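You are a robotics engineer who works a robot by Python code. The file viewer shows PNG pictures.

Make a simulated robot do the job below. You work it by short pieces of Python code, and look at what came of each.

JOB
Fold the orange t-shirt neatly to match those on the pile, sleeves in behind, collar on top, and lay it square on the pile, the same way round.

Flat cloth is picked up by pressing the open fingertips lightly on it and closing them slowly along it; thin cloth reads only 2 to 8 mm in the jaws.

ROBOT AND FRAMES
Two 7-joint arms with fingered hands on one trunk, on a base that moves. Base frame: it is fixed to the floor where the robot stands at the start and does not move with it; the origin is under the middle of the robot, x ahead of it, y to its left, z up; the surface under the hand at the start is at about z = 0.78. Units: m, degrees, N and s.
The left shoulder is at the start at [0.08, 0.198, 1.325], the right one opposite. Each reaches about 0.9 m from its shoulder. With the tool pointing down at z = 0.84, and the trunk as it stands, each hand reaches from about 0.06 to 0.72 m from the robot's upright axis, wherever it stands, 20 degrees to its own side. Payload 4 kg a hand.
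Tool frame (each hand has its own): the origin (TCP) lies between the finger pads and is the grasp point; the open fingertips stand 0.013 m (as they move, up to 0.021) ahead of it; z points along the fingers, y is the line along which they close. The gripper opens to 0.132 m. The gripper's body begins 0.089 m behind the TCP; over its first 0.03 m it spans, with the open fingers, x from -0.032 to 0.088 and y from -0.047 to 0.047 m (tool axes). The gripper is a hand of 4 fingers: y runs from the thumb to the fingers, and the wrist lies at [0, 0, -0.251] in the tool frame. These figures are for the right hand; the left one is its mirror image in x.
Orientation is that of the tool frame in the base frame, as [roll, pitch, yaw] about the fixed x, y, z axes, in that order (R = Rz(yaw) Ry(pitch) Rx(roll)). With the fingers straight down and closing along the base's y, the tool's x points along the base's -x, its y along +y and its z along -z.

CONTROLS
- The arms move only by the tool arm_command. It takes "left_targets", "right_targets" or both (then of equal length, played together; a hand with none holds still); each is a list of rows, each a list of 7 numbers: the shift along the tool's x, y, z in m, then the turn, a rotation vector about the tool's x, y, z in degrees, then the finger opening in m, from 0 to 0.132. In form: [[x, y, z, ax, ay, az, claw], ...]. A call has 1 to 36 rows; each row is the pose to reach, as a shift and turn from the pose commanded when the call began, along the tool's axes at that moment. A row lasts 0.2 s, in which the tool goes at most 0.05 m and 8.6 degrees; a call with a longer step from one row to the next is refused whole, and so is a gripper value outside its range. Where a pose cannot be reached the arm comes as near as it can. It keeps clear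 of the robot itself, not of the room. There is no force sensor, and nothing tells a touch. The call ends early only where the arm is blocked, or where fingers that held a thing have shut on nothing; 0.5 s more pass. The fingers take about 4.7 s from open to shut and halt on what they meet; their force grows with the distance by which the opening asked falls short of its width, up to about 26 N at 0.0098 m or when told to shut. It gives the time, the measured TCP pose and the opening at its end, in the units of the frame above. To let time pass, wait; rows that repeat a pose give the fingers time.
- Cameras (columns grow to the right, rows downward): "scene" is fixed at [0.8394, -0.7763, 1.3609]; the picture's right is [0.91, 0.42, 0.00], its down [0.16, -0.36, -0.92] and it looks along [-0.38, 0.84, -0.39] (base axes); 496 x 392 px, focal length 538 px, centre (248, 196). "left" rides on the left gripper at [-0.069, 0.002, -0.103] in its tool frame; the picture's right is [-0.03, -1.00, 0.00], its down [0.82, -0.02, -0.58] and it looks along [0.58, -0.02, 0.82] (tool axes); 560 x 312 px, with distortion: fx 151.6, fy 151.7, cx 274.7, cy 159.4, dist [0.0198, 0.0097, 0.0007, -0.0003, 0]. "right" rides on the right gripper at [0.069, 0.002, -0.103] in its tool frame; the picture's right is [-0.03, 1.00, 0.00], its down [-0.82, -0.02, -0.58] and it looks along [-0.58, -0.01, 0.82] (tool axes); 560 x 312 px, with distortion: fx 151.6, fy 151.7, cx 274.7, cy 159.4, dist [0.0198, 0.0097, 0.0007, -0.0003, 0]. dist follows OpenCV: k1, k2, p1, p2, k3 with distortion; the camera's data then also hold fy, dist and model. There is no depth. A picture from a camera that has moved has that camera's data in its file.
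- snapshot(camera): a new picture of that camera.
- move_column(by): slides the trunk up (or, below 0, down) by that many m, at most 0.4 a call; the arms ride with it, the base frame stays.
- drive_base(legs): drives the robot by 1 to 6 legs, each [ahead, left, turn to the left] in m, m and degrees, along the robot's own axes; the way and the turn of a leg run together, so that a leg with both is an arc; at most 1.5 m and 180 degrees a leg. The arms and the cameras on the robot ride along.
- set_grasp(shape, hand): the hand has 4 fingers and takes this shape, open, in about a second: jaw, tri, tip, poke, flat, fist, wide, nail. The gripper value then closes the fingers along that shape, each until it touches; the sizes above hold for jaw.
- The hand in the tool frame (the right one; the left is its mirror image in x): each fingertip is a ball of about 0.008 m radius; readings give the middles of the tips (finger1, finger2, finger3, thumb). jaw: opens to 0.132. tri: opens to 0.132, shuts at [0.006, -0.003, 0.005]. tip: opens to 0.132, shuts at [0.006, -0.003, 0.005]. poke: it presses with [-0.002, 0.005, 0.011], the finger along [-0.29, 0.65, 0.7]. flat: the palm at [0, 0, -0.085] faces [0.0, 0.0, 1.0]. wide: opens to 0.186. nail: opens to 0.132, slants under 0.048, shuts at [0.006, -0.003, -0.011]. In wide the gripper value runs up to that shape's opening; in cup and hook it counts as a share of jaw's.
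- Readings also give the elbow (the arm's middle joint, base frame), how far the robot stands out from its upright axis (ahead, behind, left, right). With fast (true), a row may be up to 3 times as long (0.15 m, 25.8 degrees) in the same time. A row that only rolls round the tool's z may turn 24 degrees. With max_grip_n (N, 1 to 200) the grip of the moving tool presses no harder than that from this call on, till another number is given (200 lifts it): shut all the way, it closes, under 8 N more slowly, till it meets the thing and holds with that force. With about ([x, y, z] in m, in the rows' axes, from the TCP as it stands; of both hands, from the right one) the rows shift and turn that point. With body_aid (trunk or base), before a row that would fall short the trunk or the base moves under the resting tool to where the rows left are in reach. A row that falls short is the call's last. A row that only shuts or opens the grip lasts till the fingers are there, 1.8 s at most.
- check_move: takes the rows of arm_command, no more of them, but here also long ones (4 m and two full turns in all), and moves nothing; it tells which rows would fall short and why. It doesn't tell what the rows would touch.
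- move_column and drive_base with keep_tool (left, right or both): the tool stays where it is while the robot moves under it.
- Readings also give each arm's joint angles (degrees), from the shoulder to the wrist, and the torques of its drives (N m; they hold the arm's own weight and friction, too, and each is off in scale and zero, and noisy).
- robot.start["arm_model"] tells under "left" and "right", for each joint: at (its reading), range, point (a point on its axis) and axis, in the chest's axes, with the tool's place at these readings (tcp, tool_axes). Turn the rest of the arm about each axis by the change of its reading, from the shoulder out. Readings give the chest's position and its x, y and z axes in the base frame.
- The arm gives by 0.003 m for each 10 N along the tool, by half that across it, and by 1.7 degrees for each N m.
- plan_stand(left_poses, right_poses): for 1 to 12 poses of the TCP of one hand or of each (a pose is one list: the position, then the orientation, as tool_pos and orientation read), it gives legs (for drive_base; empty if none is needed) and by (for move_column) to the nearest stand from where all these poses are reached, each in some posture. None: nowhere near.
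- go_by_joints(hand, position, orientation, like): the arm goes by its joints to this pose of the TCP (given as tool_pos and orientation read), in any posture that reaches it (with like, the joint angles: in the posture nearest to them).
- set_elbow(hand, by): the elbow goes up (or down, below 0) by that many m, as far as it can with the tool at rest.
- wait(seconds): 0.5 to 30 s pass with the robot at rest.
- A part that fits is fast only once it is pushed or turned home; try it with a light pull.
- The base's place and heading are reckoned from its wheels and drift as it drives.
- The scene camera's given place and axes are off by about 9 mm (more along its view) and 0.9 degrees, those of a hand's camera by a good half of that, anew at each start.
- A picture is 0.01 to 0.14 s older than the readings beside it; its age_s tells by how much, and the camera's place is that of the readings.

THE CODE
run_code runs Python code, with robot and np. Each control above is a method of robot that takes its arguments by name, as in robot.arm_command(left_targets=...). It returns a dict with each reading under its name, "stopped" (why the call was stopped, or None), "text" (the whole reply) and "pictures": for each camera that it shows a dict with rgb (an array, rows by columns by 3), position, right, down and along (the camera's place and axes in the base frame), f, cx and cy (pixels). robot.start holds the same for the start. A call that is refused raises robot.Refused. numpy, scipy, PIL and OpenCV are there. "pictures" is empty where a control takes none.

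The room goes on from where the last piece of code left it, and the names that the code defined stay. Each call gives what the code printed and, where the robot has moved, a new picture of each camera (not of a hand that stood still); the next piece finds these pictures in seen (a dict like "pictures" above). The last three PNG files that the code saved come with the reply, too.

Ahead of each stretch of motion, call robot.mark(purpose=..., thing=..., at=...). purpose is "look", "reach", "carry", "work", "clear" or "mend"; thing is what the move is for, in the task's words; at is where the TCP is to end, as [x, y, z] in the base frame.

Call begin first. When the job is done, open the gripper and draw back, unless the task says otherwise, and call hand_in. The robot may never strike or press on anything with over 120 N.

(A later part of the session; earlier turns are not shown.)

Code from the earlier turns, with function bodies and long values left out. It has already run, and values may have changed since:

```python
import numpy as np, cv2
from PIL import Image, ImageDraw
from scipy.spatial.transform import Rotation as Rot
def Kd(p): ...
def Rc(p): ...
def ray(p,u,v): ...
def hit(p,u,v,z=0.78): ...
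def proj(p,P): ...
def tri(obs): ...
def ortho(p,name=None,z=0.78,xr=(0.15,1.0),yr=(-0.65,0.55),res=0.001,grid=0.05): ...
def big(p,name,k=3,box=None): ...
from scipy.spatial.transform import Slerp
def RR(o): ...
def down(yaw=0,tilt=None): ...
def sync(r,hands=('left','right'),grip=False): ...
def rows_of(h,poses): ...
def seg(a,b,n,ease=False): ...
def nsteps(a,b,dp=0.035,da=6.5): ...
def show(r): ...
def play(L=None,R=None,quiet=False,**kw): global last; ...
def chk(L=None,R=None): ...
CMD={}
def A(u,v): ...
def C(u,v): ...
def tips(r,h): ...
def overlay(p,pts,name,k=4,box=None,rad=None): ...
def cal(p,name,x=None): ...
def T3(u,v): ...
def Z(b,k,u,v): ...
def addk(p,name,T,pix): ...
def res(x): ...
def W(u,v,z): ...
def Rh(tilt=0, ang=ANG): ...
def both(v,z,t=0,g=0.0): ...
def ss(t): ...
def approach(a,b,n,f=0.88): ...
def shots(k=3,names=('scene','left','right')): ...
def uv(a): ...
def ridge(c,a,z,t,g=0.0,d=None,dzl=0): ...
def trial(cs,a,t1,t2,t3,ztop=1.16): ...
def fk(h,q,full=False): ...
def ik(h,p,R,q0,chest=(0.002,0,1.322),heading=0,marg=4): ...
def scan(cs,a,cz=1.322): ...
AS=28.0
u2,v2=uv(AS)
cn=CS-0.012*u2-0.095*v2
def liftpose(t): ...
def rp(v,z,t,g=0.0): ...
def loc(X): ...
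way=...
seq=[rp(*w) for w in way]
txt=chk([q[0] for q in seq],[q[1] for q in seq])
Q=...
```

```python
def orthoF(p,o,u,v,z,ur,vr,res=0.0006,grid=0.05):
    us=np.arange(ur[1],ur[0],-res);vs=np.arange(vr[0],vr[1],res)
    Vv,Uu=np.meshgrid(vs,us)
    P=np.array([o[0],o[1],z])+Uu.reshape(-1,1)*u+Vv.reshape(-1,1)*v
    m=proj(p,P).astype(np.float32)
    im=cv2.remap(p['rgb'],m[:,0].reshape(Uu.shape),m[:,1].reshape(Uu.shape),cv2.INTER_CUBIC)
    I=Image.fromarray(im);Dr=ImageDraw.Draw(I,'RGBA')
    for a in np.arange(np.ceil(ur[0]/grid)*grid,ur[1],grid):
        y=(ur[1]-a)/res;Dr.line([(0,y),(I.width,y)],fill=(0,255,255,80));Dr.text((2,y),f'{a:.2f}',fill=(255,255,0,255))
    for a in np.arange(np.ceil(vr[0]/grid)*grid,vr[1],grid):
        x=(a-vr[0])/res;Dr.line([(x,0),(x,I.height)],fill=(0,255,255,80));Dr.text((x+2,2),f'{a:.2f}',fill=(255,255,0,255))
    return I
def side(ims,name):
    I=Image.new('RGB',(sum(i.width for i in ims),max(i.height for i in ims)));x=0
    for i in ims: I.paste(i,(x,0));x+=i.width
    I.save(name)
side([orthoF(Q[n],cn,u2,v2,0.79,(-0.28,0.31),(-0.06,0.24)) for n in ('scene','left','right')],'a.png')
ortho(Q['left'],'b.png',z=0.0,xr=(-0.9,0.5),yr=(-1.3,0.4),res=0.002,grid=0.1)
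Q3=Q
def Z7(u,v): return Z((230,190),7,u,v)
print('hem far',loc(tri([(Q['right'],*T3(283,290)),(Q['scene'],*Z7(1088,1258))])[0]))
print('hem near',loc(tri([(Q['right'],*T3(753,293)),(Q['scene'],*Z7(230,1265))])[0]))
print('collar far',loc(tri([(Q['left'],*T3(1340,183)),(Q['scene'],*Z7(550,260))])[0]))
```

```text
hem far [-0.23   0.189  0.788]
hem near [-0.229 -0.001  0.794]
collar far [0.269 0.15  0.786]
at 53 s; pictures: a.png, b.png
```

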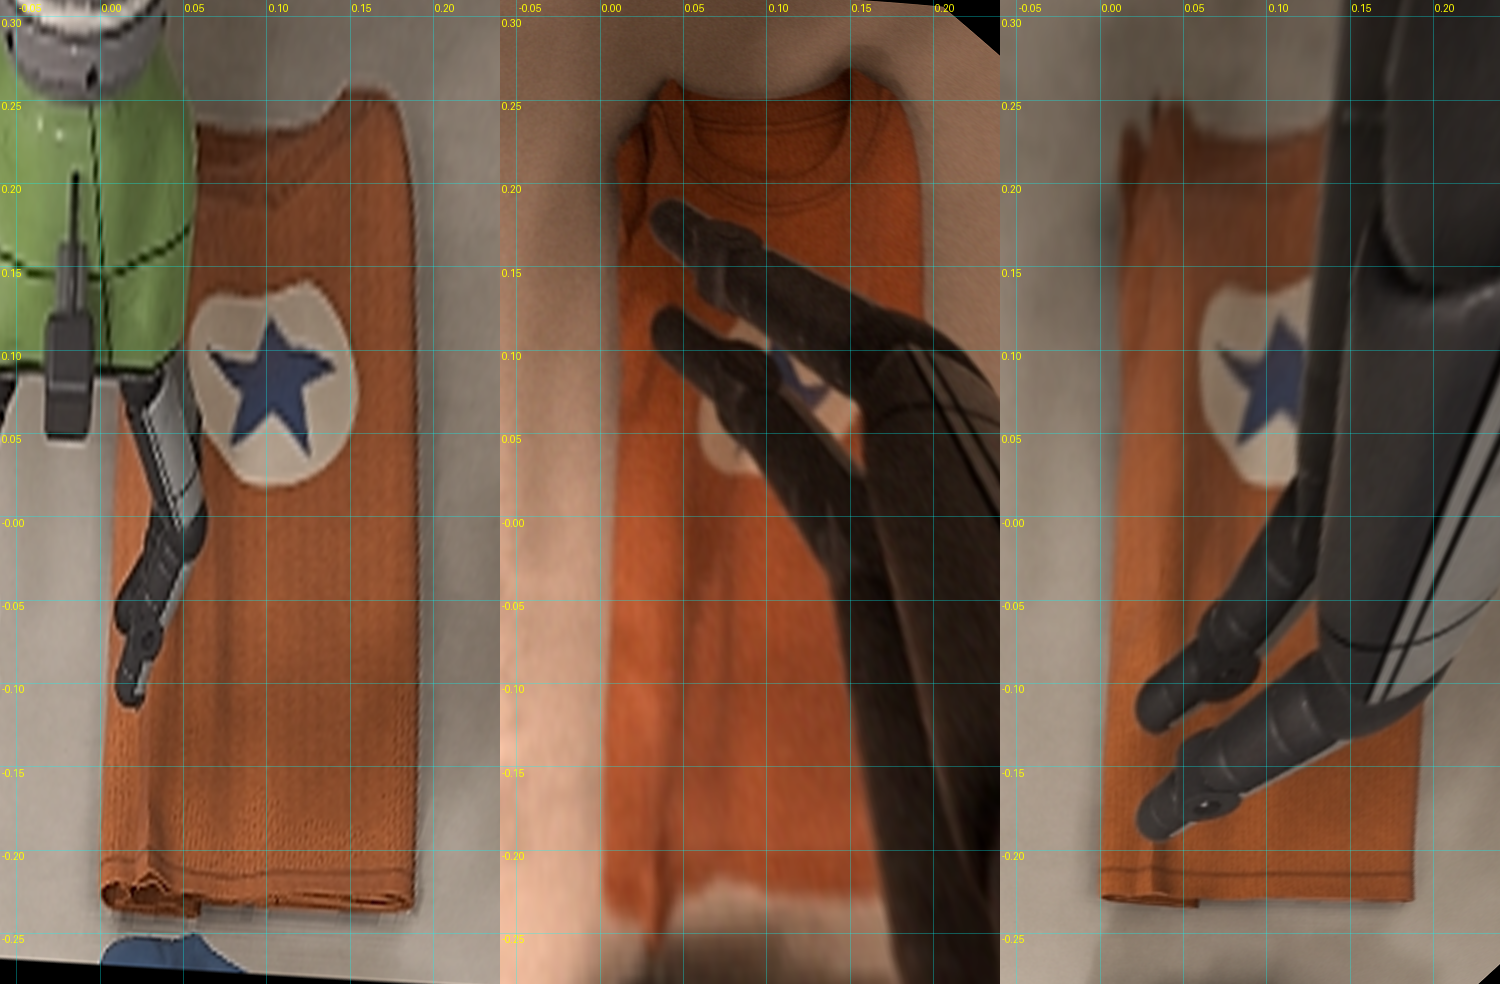

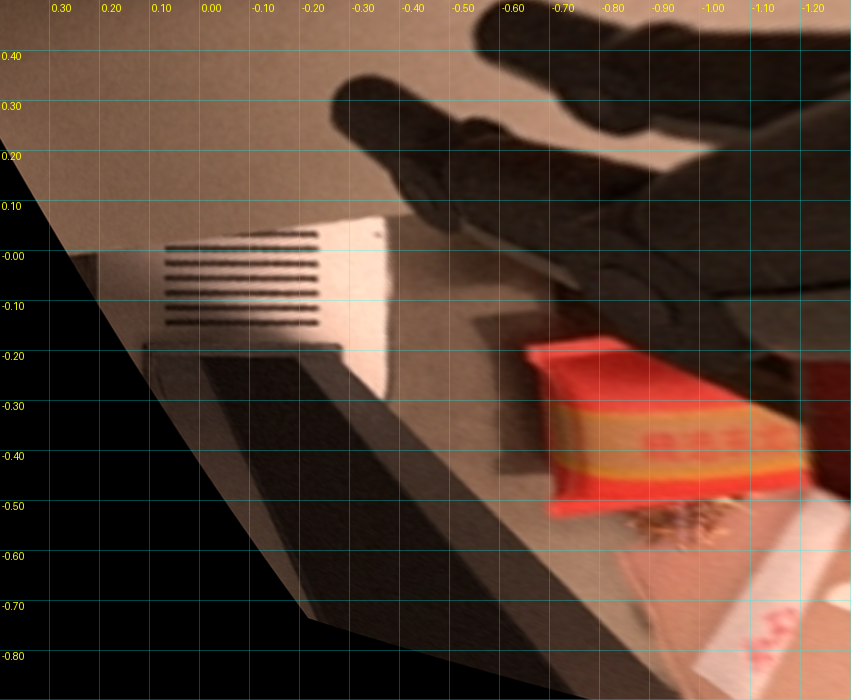

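```python
UM=0.018
def mid(c,a,z,g,d=0.066,t=0,leanR=0,leanL=0):
    # ridge along v(a); t>0: wrists toward the hem side; lean>0: wrist outward along the ridge
    u,v=uv(a);c=np.array([c[0],c[1],z])
    RL=Rot.from_rotvec(np.radians(v*t))*down(a,u*leanL);R_=Rot.from_rotvec(np.radians(v*t))*down(a,-u*leanR)
    return [c+d*v,RL,g],[c-d*v,R_,g]
cm=cn+UM*u2+0.0975*v2
a_,b_=mid(cm,AS,0.8,0,t=10,leanR=10,leanL=10);print(cm,[(np.round(-x[1].apply([0,0,1])@u2,2),np.round(-x[1].apply([0,0,1])@v2,2)) for x in (a_,b_)])
def brief(t):
    t=t.split('\nleft fingertips')[0]
    import re
    return re.sub(r'; (another|the last|no clear|with body)[^)]*(\([^)]*\))?[^)]*','',t).replace('(1 is at the shoulder)','').replace('\n',' | ')[:330]
for d,lr,ll in ((0.066,0,0),(0.068,0,0),(0.066,2,2),(0.066,3,3)):
    seq=[mid(cm,AS,0.88,0.075,d=0.10),mid(cm,AS,0.82,0.075,d,0,lr,ll),mid(cm,AS,0.796,0.075,d,0,lr,ll),mid(cm,AS,0.95,0,d,0,lr,ll),mid(cm,AS+4,1.05,0,d,0,lr,ll),mid(cm,AS+5,1.10,0,d,0,lr+5,ll)]
    print(d,lr,ll,brief(chk([q[0] for q in seq],[q[1] for q in seq])))
```

```text
[0.55139054 0.07647136 0.        ] [(np.float64(-0.17), np.float64(0.17)), (np.float64(-0.17), np.float64(-0.17))]
0.066 0 0 every row is in reach
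0.068 0 0 every row is in reach
0.066 2 2 every row is in reach
0.066 3 3 every row is in reach
at 53 s; pictures: scene
```

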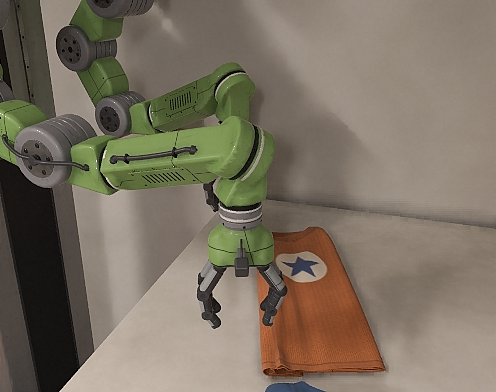

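```python
AP=8.0;up,vp=uv(AP)
PF=np.array([0.739,-0.452,0])   # middle of the pile's fold end
def toB(P,b):
    Rb=Rot.from_euler('z',-b[2],degrees=True);return [Rb.apply(P[0]-np.array([b[0],b[1],0])),Rb*P[1],P[2]]
def scanb(b,t=10,lr=5,dz=0):
    pre=[mid(cm,AS,0.88,0.075,d=0.10),mid(cm,AS,0.95,0),mid(cm,AS+4,1.05,0)]
    lay=[mid(PF+up*0.26,AP,1.095-dz,0,leanR=lr),mid(PF+up*0.14,AP,0.98-dz,0,t=t/2,leanR=lr/2),mid(PF+up*0.015,AP,0.87-dz,0,t=t),mid(PF-up*0.03,AP,0.88-dz,0.04,t=t/2)]
    seq=pre+[[toB(P,b) for P in q] for q in lay]
    print(b,t,lr,dz,brief(chk([q[0] for q in seq],[q[1] for q in seq])))
for b in [(0.22,-0.12,-25),(0.22,-0.15,-25),(0.22,-0.15,-32),(0.2,-0.15,-35),(0.24,-0.12,-30),(0.22,-0.18,-30),(0.18,-0.18,-35)]:
    scanb(b)
```

```text
(0.22, -0.12, -25) 10 5 0 left hand would fall short: row 4, 6, 7 (row 4: joint 3, 6 at its end ; short by 0.026 m and 0.0 degrees) | right hand would fall short: row 4 (row 4: joint 3, 6 at its end ; short by 0.044 m and 2.0 degrees)
(0.22, -0.15, -25) 10 5 0 left hand would fall short: row 4, 5, 6, 7 (row 4: joint 3, 6 at its end ; short by 0.045 m and 0.0 degrees) | right hand would fall short: row 4 (row 4: joint 3, 6 at its end ; short by 0.04 m and 1.0 degrees)
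(0.22, -0.15, -32) 10 5 0 left hand would fall short: row 4, 5, 7 (row 4: joint 3, 6 at its end ; short by 0.091 m and 4.0 degrees) | right hand would fall short: row 4, 5 (row 4: the arm would meet the other arm; short by 0.061 m and 3.0 degrees)
(0.2, -0.15, -35) 10 5 0 left hand would fall short: row 4, 5, 7 (row 4: joint 3, 6 at its end ; short by 0.101 m and 4.0 degrees) | right hand would fall short: row 4, 5 (row 4: the arm would meet the other arm; short by 0.072 m and 4.0 degrees)
(0.24, -0.12, -30) 10 5 0 left hand would fall short: row 4, 5, 6, 7 (row 4: joint 3, 6 at its end ; short by 0.067 m and 3.0 degrees) | right hand would fall short: row 4, 5 (row 4: joint 3, 6 at its end ; short by 0.067 m and 4.0 degrees)
(0.22, -0.18, -30) 10 5 0 left hand would fall short: row 4, 5 (row 4: joint 3, 6 at its end ; short by 0.1 m and 2.0 degrees) | right hand would fall short: row 4, 5 (row 4: the arm would meet the other arm; short by 0.076 m and 3.0 degrees)
(0.18, -0.18, -35) 10 5 0 left hand would fall short: row 4, 5, 7 (row 4: joint 3, 6 at its end ; short by 0.112 m and 5.0 degrees) | right hand would fall short: row 4, 5 (row 4: the arm would meet the other arm; short by 0.092 m and 5.0 degrees)
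at 53 s; pictures: scene
```

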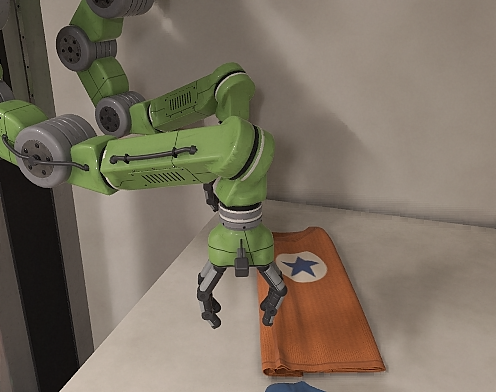

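```python
import itertools,time
# reach of a tool pointing down: radial distance from the shoulder against TCP height under the chest
for z in (1.12,1.08,1.04,1.0,0.95,0.87,0.80):
    ok=[]
    for rr in np.arange(0.26,0.68,0.02):
        q,e,er=ik('left',np.array([0.081+rr,0.198,z]),down(60),np.array([0,-20,70,60,120,145,-90.]),(0.002,0,1.314),marg=0.5)
        if e<1.5 and er<0.6: ok.append(round(rr,2))
    print(z,(ok[0],ok[-1]) if ok else None)
def scanb(b,t0,t1,lr,dz,ztop=1.08,u0=0.245):
    pre=[mid(cm,AS,0.88,0.075,d=0.10),mid(cm,AS,0.95,0),mid(cm,AS+4,1.0,0)]
    lay=[mid(PF+up*u0,AP,ztop-dz,0,t=t0,leanR=lr),mid(PF+up*0.13,AP,0.975-dz,0,t=(t0+t1)/2,leanR=lr/2),mid(PF+up*0.015,AP,0.87-dz,0,t=t1)]
    seq=pre+[[toB(P,b) for P in q] for q in lay]
    print(b,t0,t1,lr,dz,brief(chk([q[0] for q in seq],[q[1] for q in seq])))
for b in [(0.22,-0.13,-25),(0.22,-0.16,-25),(0.24,-0.15,-22)]:
    for t0,t1,lr,dz in ((-15,0,10,0),(-10,0,8,0.04),(-20,5,10,0.02)):
        scanb(b,t0,t1,lr,dz)
```

```text
1.12 (np.float64(0.5), np.float64(0.64))
1.08 (np.float64(0.48), np.float64(0.64))
1.04 (np.float64(0.44), np.float64(0.64))
1.0 (np.float64(0.4), np.float64(0.64))
0.95 (np.float64(0.26), np.float64(0.64))
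0.87 (np.float64(0.26), np.float64(0.62))
0.8 (np.float64(0.26), np.float64(0.58))
(0.22, -0.13, -25) -15 0 10 0 every row is in reach
(0.22, -0.13, -25) -10 0 8 0.04 left hand would fall short: row 6 (row 6: the arm is stretched; short by 0.011 m and 0.0 degrees)
(0.22, -0.13, -25) -20 5 10 0.02 left hand would fall short: row 6 (row 6: the arm is stretched; short by 0.019 m and 2.0 degrees)
(0.22, -0.16, -25) -15 0 10 0 left hand would fall short: row 4 (row 4: joint 3, 6 at its end ; short by 0.009 m and 1.0 degrees)
(0.22, -0.16, -25) -10 0 8 0.04 every row is in reach
(0.22, -0.16, -25) -20 5 10 0.02 every row is in reach
(0.24, -0.15, -22) -15 0 10 0 left hand would fall short: row 4 (row 4: joint 3, 6 at its end ; short by 0.008 m and 1.0 degrees) | right hand would fall short: row 4 (row 4: joint 3, 6 at its end ; short by 0.028 m and 3.0 degrees)
(0.24, -0.15, -22) -10 0 8 0.04 every row is in reach
(0.24, -0.15, -22) -20 5 10 0.02 left hand would fall short: row 6 (row 6: the arm is stretched; short by 0.005 m and 0.0 degrees)
at 53 s; pictures: scene
```

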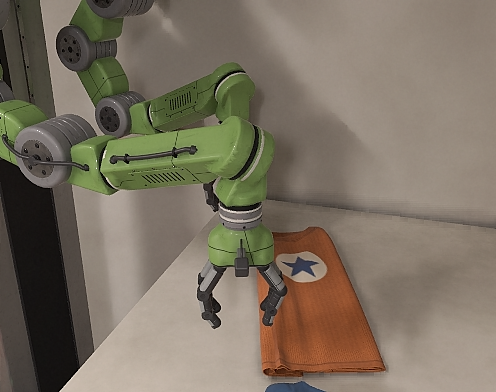

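```python
DM=0.066;GM=0.074
tL,tR=mid(cm,AS,0.822,GM,DM)
def approach2(a,b,n,t0,t1,bulge=None):
    sl=Slerp([0,1],Rot.concatenate([a[1],b[1]]));out=[]
    for i in range(1,n+1):
        t=i/n;h=ss((t-t0)/(t1-t0));zt=ss((t-0.45)/0.55)
        p=np.array(a[0])*(1-h)+np.array(b[0])*h
        if bulge is not None: p=p+np.array(bulge)*np.sin(np.pi*h)
        p[2]=a[0][2]*(1-zt)+b[0][2]*zt
        out.append([p,sl(ss(t/0.85)),b[2] if t>0.25 else a[2]+(b[2]-a[2])*t/0.25])
    return out
Lp=approach2(CMD['left'],tL,18,0,0.8,[0.01,0.02,0]);Rp=approach2(CMD['right'],tR,18,0.05,0.95,[-0.015,0,0])
txt=chk(Lp,Rp);print(txt[:500])
print(np.round([np.linalg.norm(a[0]-b[0]) for a,b in zip(Lp,Rp)],3))
if txt.startswith('every'):
    robot.mark(purpose='reach',thing='orange t-shirt, both edges at half its length',at=[float(v) for v in mid(cm,AS,0.797,GM,DM)[1][0]])
    r=play(Lp,Rp)
    Q=shots()
    for h in ('left','right'):
        T=tips(r,h);T[:,2]=0.79;overlay(Q[h],T,h+'_b.png',3)
```

```text
every row is in reach
left fingertips at the last pose, as now bent (base frame): [[0.607, 0.15, 0.818], [0.576, 0.133, 0.816], [0.611, 0.066, 0.818], [0.643, 0.082, 0.818]]
right fingertips at the last pose, as now bent (base frame): [[0.459, 0.07, 0.816], [0.491, 0.087, 0.816], [0.526, 0.021, 0.816], [0.494, 0.003, 0.816]]
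[0.398 0.382 0.363 0.341 0.317 0.292 0.266 0.241 0.217 0.196 0.178 0.164
 0.154 0.147 0.142 0.136 0.132 0.132]
stopped None t 57.0
  left [0.6098, 0.108, 0.8219] [-179.9, -0.1, -151.9] w 0.0737 q [-9.6, 23.9, 32.6, 35.9, 143.2, 112.8, -89.3] el [0.305, 0.159, 1.098]
  right [0.493, 0.0451, 0.8218] [180.0, 0.1, -152.0] w 0.074 q [-30.6, 9.8, 33.3, 58.1, 135.4, 126.0, 48.1] el [0.226, -0.111, 1.051]
  chest [0.0037, 0.0006, 1.314] base [0.002, 0.002, 0.2]
at 57 s; pictures: scene, right, left, scene_b.png, left_b.png, right_b.png
```

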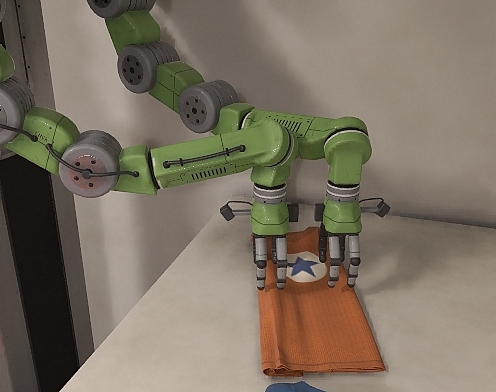

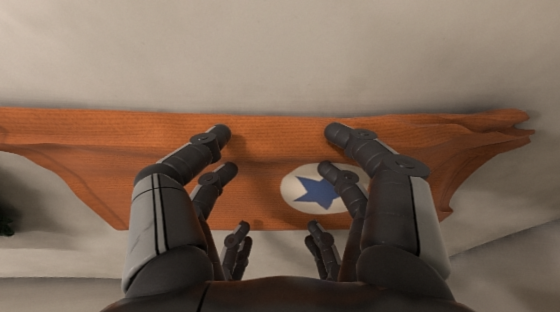

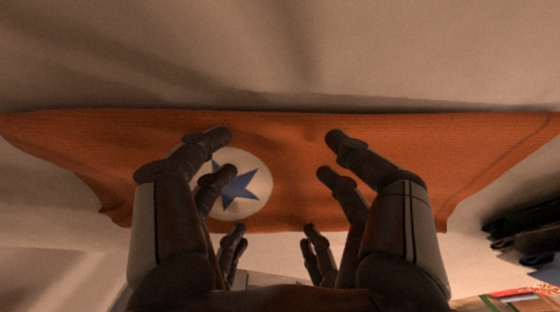

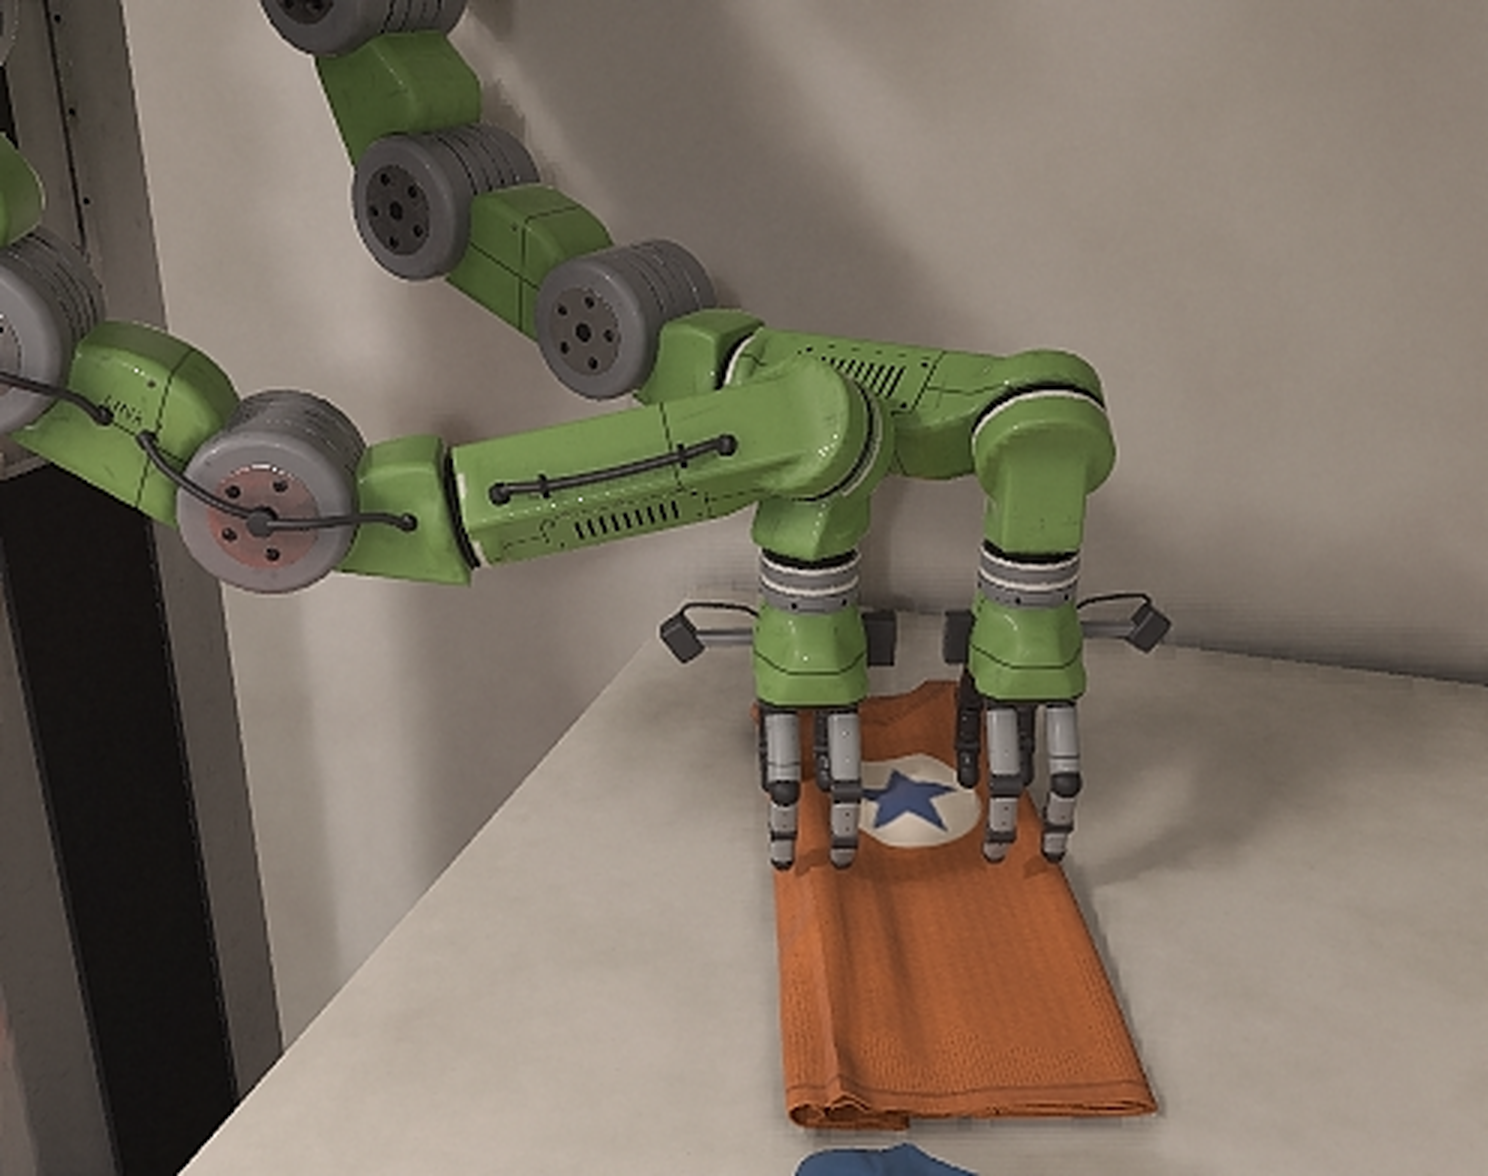

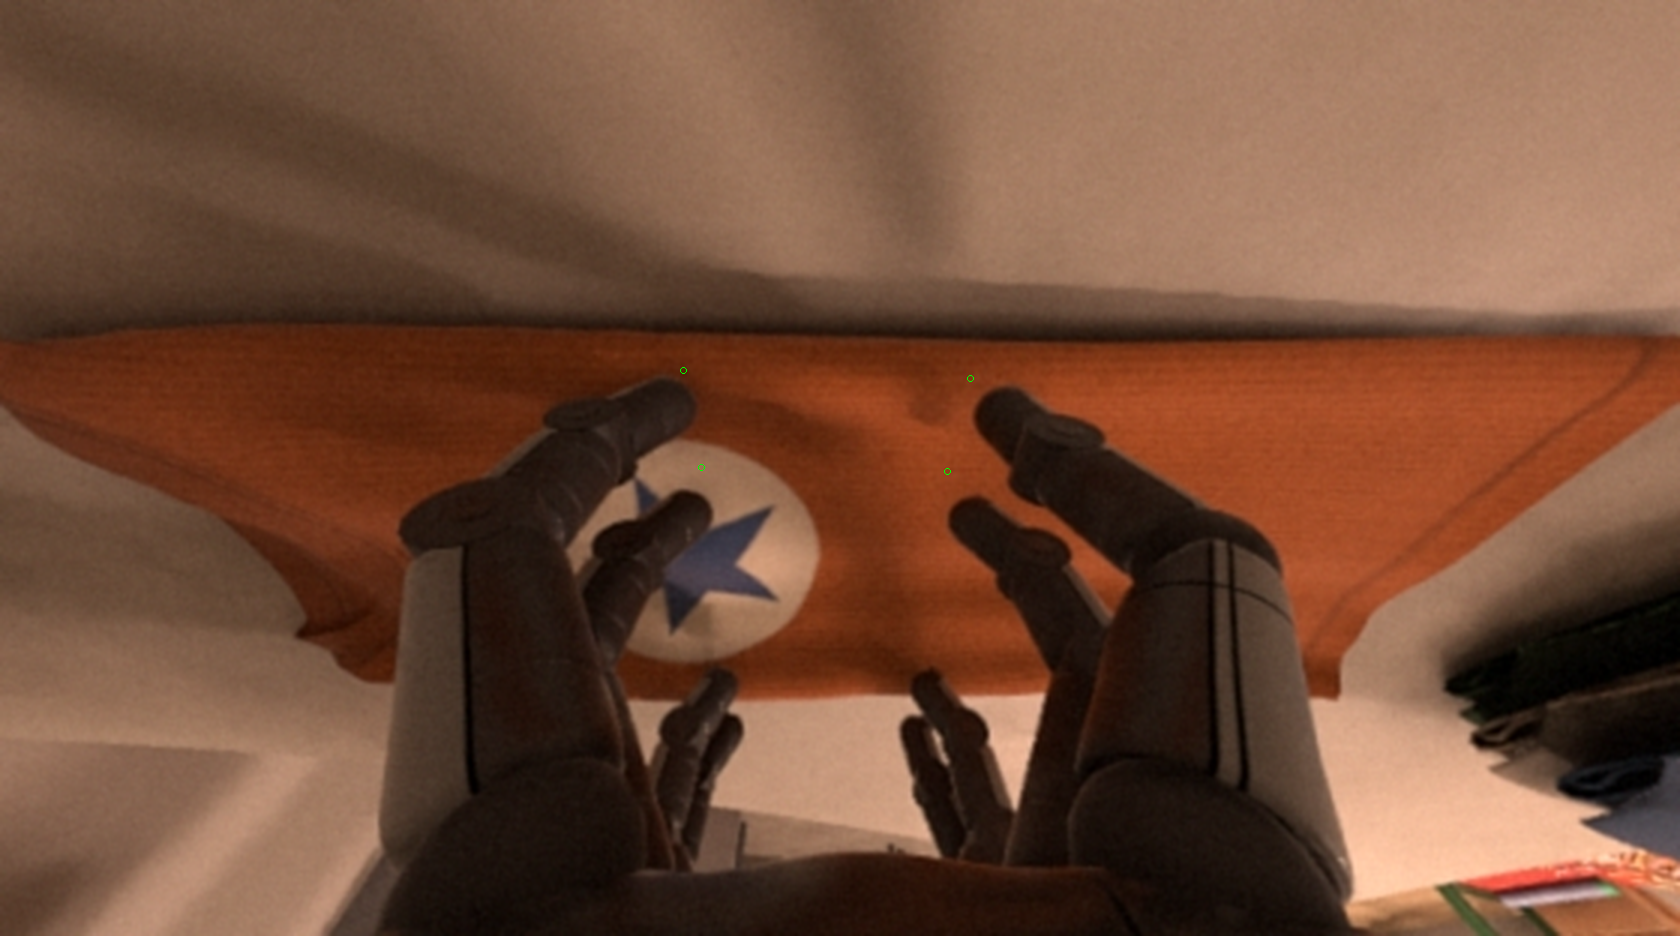

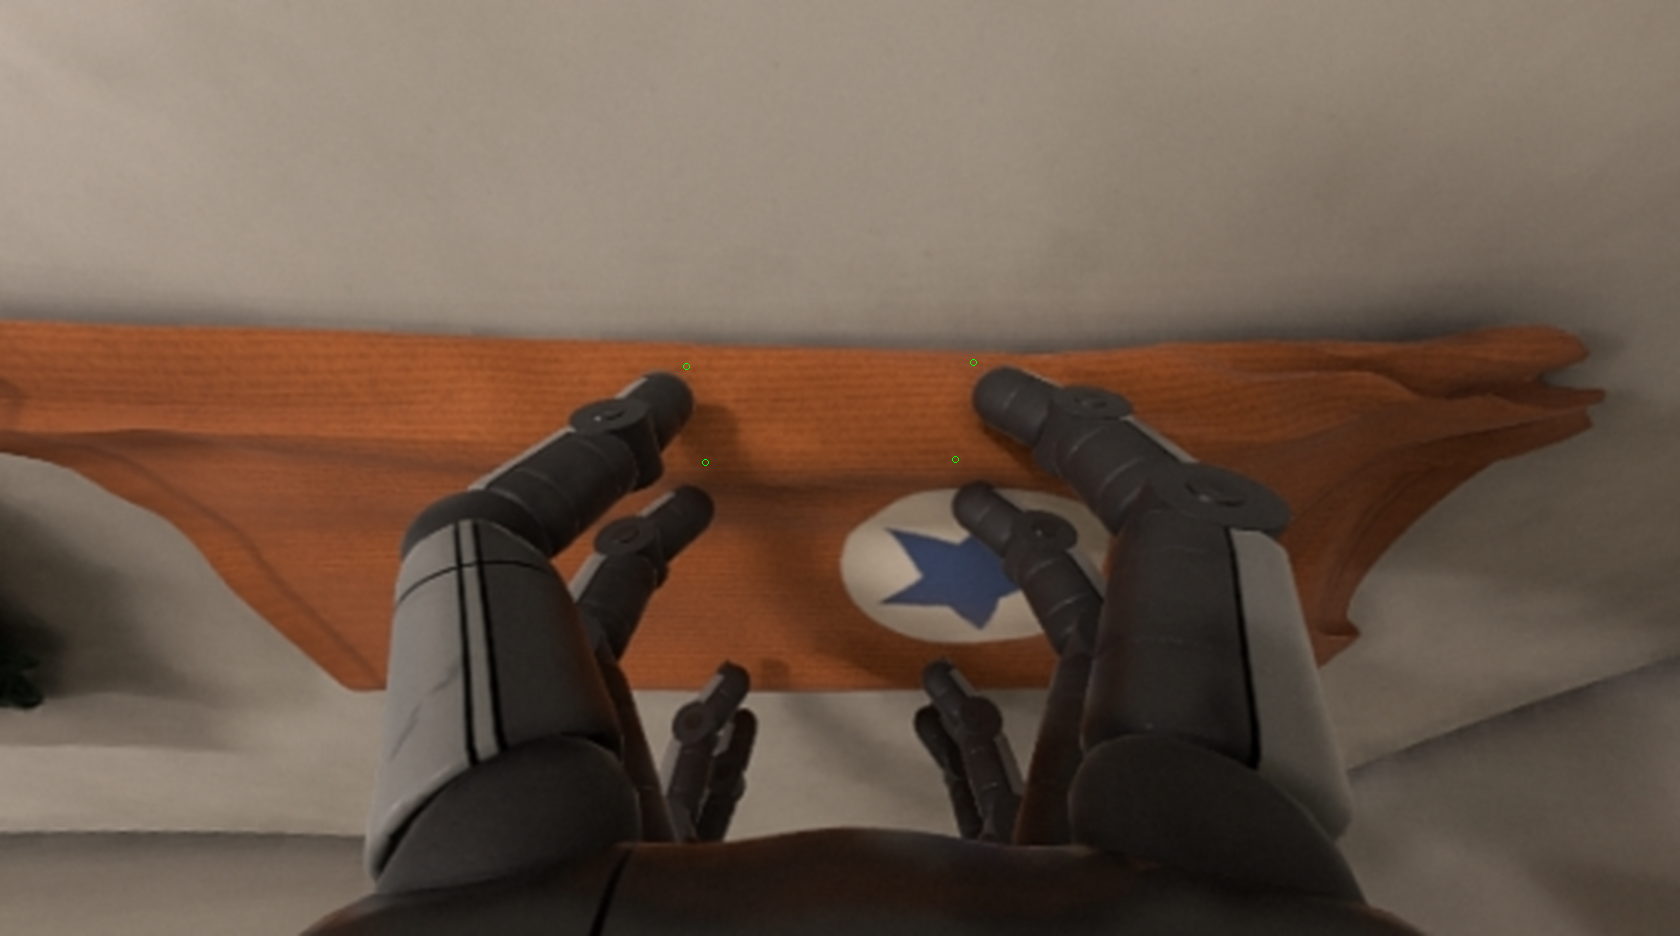

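```python
print('collar near',loc(tri([(Q['right'],*T3(1605,393)),(Q['left'],*T3(297,635))])[0]))
print('hem far',loc(hit(Q['right'],*T3(345,688),0.79)),'hem near',loc(hit(Q['left'],*T3(1339,697),0.792)))
for a in ((690,345),(975,352)): print('near edge',loc(hit(Q['right'],*T3(*a),0.788)))
for a in ((685,332),(970,341)): print('far edge',loc(hit(Q['left'],*T3(*a),0.788)))
cm=cn+UM*u2+0.1015*v2;AM_=27.3
seq=[mid(cm,AM_,z,GM,DM) for z in (0.812,0.804,0.799,0.7955)]
r=play([q[0] for q in seq],[q[1] for q in seq])
for h in ('left','right'): print(r[h+'_joint torques'])
```

```text
collar near [0.269 0.036 0.779]
hem far [-0.235  0.184  0.79 ] hem near [-0.247  0.014  0.792]
near edge [-0.025  0.007  0.788]
near edge [0.063 0.011 0.788]
far edge [0.061 0.193 0.788]
far edge [-0.025  0.192  0.788]
stopped None t 58.5
  left [0.6135, 0.1086, 0.7981] [-179.9, -0.1, -152.4] w 0.0738 q [-9.5, 27.5, 26.9, 33.8, 146.2, 106.7, -86.9] el [0.312, 0.159, 1.097]
  right [0.4957, 0.0483, 0.7983] [180.0, 0.2, -152.5] w 0.074 q [-30.7, 12.2, 28.7, 56.6, 139.1, 120.0, 52.3] el [0.228, -0.109, 1.047]
  chest [0.0028, 0.0005, 1.3142] base [0.002, 0.002, 0.2]
[-0.84, 14.24, 9.87, 3.96, 0.3, 0.02, 0.16]
[0.87, 12.82, 9.08, 4.95, 0.01, 0.01, -0.15]
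at 58 s; pictures: scene, right, left
```

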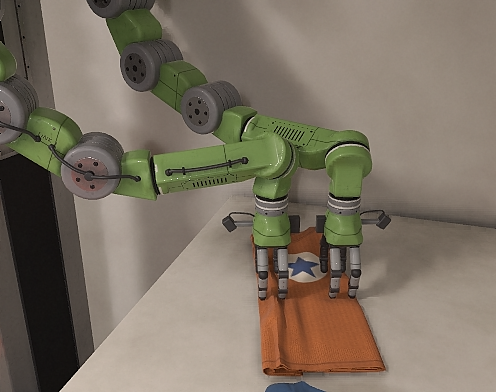

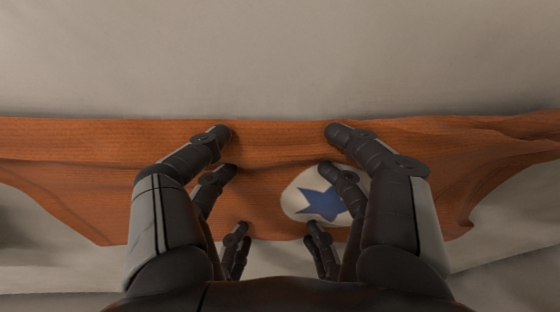

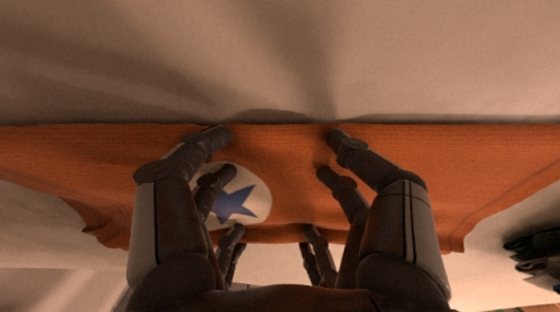

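```python
robot.mark(purpose='work',thing='pinch the orange t-shirt at half its length',at=[float(v) for v in mid(cm,AM_,0.797,0,DM)[1][0]])
gs=list(np.linspace(0.069,0.0,15))+[0.0]
seq=[mid(cm,AM_,0.7955-0.001*i/15,g,DM) for i,g in enumerate(gs)]
r=play([q[0] for q in seq],[q[1] for q in seq])
for h in ('left','right'): print(r[h+'_fingertips'])
Q=shots();big(Q['scene'],'scene_b.png',7,(230,190,420,392))
```

```text
stopped stopped in row 5 (right hand): the held thing left the tool; the commanded pose is now the measured one t 61.3
  left [0.6131, 0.1083, 0.797] [-179.9, -0.2, -152.4] w 0.0192 q [-9.5, 27.4, 26.9, 33.8, 146.3, 106.7, -86.9] el [0.312, 0.159, 1.096]
  right [0.497, 0.0484, 0.7989] [180.0, 0.4, -152.6] w 0.0535 q [-30.7, 12.2, 28.8, 56.7, 139.1, 119.9, 52.4] el [0.229, -0.109, 1.047]
  chest [0.0032, 0.0004, 1.314] base [0.002, 0.002, 0.2]
time_s: 61.3
left_tool_pos: [0.6131, 0.1083, 0.797]
left_orientation: [-179.9, -0.2, -152.4]
left_gripper_width: 0.0192
left_shape: jaw
left_fingertips: [[-0.0182, 0.0118, 0.003], [0.0179, 0.0128, 0.0032], [0.0176, -0.0145, 0.0022], [-0.0172, -0.0156, 0.0031]]
left_joint angles: [-9.5, 27.4, 26.9, 33.8, 146.3, 106.7, -86.9]
left_joint torques: [-0.26, 14.27, 11.02, 4.78, -0.12, -0.11, 0.09]
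left_elbow: [0.312, 0.159, 1.096]
right_tool_pos: [0.497, 0.0484, 0.7989]
right_orientation: [180.0, 0.4, -152.6]
right_gripper_width: 0.0535
right_shape: jaw
right_fingertips: [[0.0183, 0.0325, 0.005], [-0
[[-0.0182, 0.0118, 0.003], [0.0179, 0.0128, 0.0032], [0.0176, -0.0145, 0.0022], [-0.0172, -0.0156, 0.0031]]
[[0.0183, 0.0325, 0.005], [-0.0181, 0.0394, 0.006], [-0.0174, -0.0396, 0.0057], [0.0183, -0.0314, 0.005]]
at 61 s; pictures: scene, right, left, left_b.png, right_b.png, scene_b.png
```

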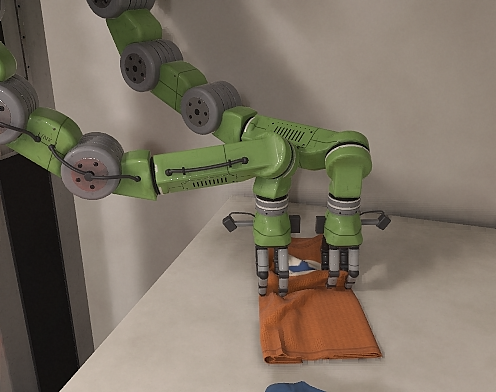

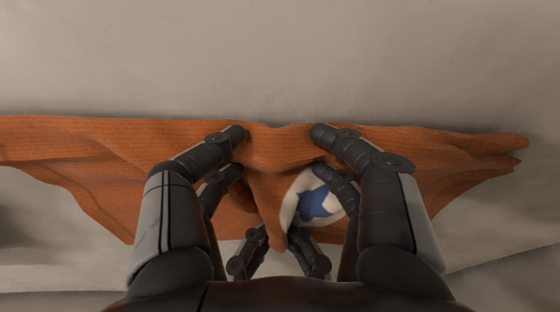

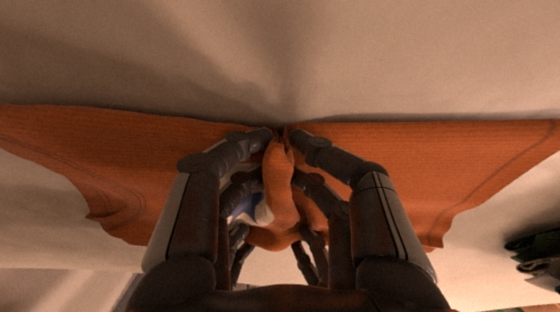

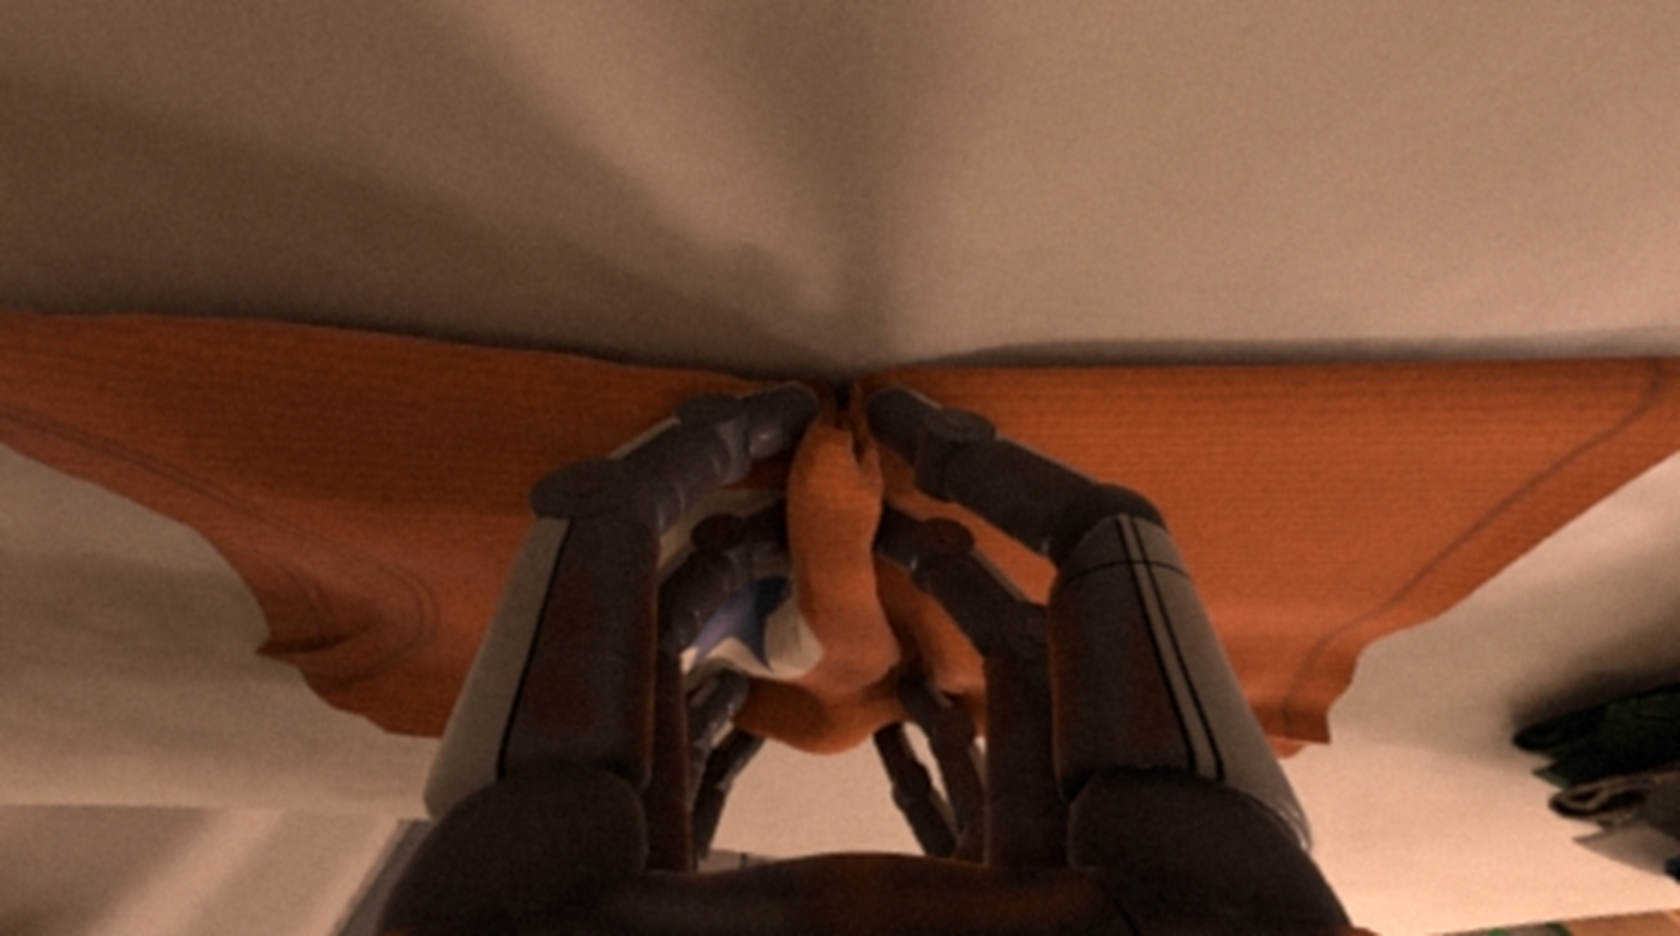

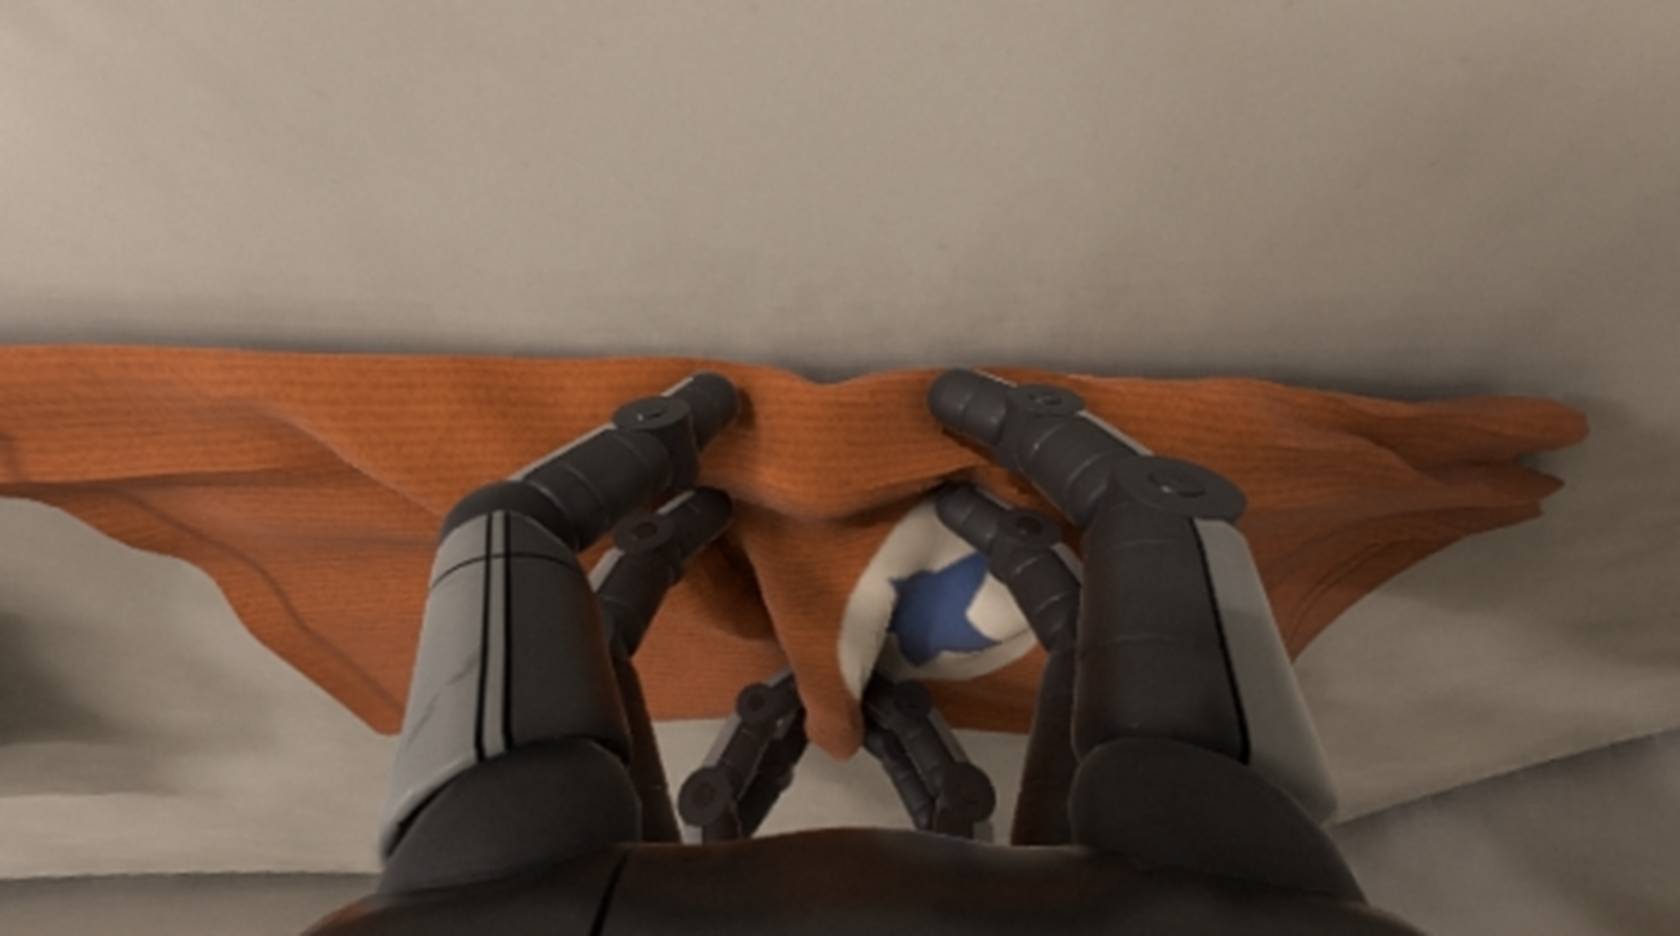

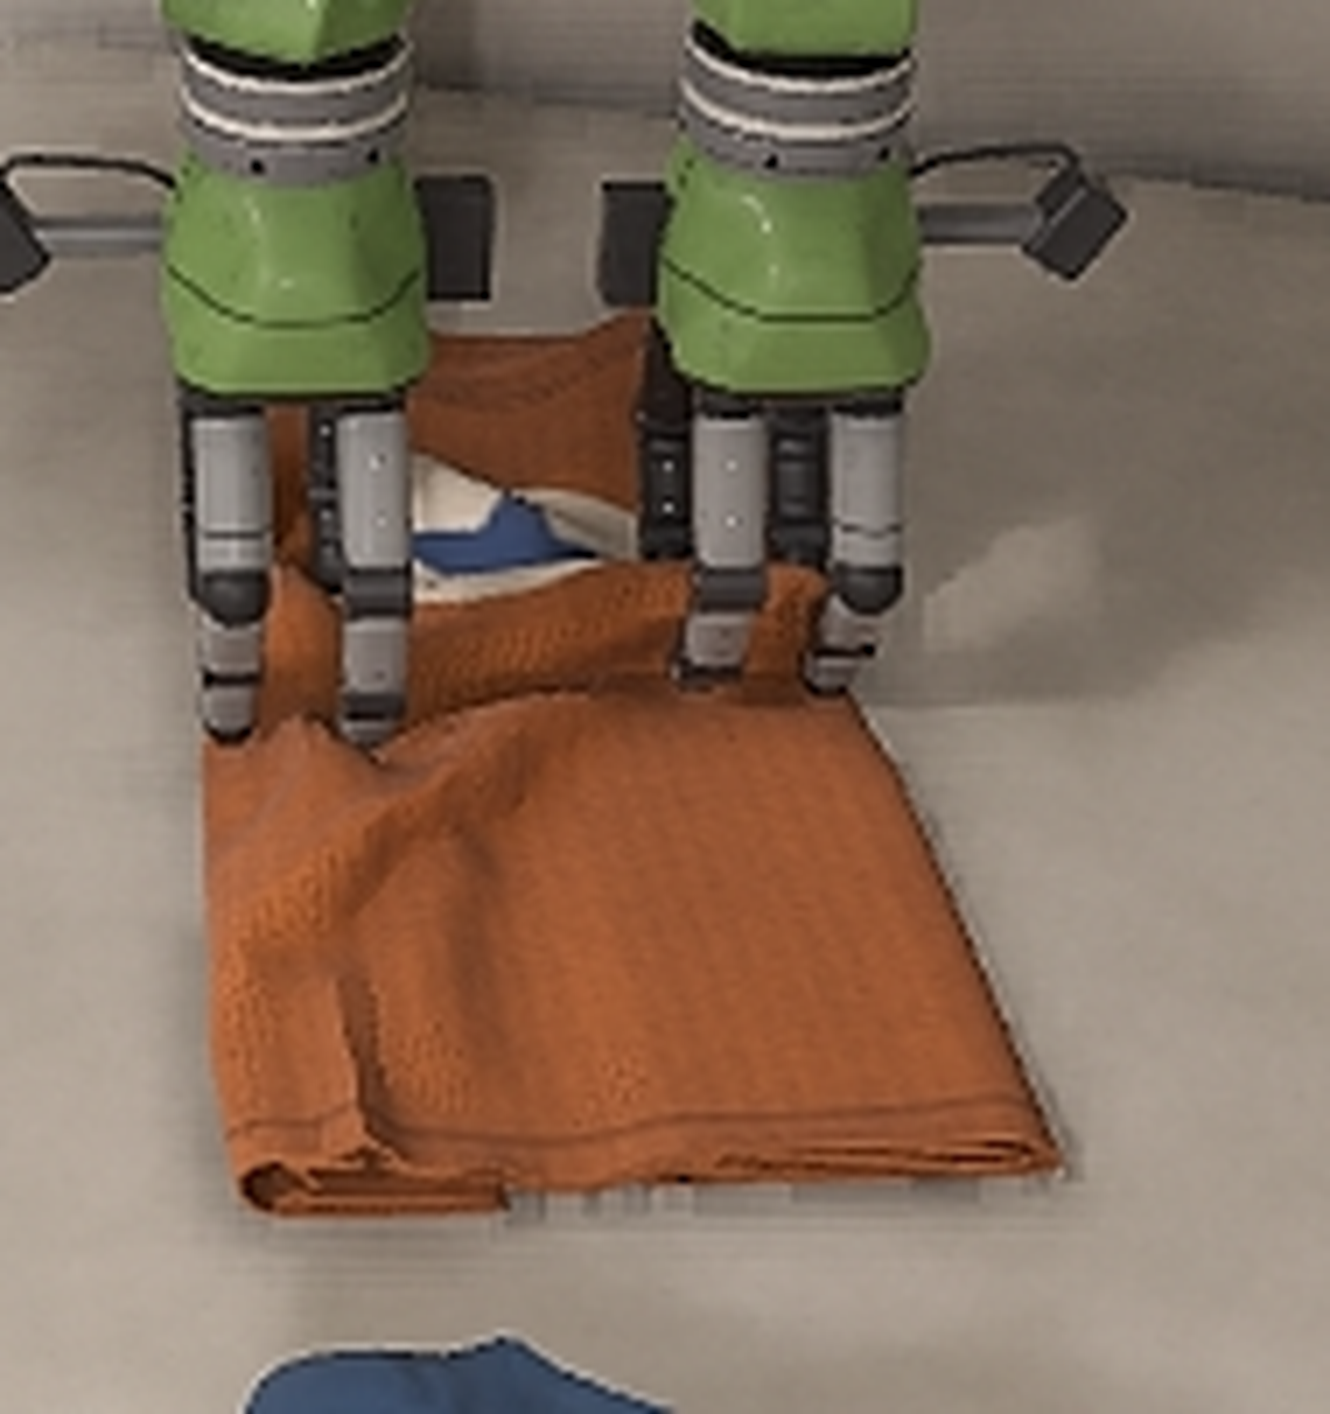

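```python
print(last['text'][600:])
gs=list(np.linspace(0.048,0.0,11))+[0.0]
Rp=[mid(cm,AM_,0.797-0.002*i/11,g,DM)[1] for i,g in enumerate(gs)]
r=play(R=Rp)
for h in ('left','right'): print(r[h+'_fingertips'])
Q=shots();big(Q['scene'],'scene_b.png',7,(230,190,420,392))
```

```text
.0181, 0.0394, 0.006], [-0.0174, -0.0396, 0.0057], [0.0183, -0.0314, 0.005]]
right_joint angles: [-30.7, 12.2, 28.8, 56.7, 139.1, 119.9, 52.4]
right_joint torques: [-0.02, 13.3, 10.03, 5.66, -0.03, 0.2, -0.09]
right_elbow: [0.229, -0.109, 1.047]
left joints allow a turn about the tool's z of: [20.0, -260.0]
right joints allow a turn about the tool's z of: [120.0, -230.0]
trunk travel left (down, up): [-0.724, 0.116]
robot x, y, heading: [0.002, 0.002, 0.2]
stands out: [0.7, 0.28, 0.28, 0.29]
chest position: [0.0032, 0.0004, 1.314]
chest axes: [[1.0, 0.0, -0.0024], [0.0, 1.0, -0.0003], [0.0024, 0.0003, 1.0]]
stopped in row 5 (right hand): the held thing left the tool; the commanded pose is now the measured one
stopped None t 64.3
  left [0.6131, 0.1083, 0.7978] [-179.8, -0.2, -152.4] w 0.0136 q [-9.4, 27.5, 26.9, 33.7, 146.3, 106.8, -86.9] el [0.312, 0.159, 1.097]
  right [0.4968, 0.0483, 0.799] [-180.0, 0.4, -152.5] w 0.0 q [-30.7, 12.2, 28.7, 56.6, 139.1, 119.8, 52.4] el [0.229, -0.109, 1.047]
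  chest [0.0027, 0.0003, 1.314] base [0.002, 0.002, 0.2]
[[-0.0179, 0.0116, 0.0037], [0.018, 0.0129, 0.005], [0.0179, -0.0146, 0.0051], [-0.0179, -0.0142, 0.0048]]
[[0.0181, 0.0091, 0.0065], [-0.0169, 0.0125, 0.006], [-0.0177, -0.0084, 0.0059], [0.0176, -0.0082, 0.0073]]
at 65 s; pictures: scene, right, left, left_b.png, right_b.png, scene_b.png
```

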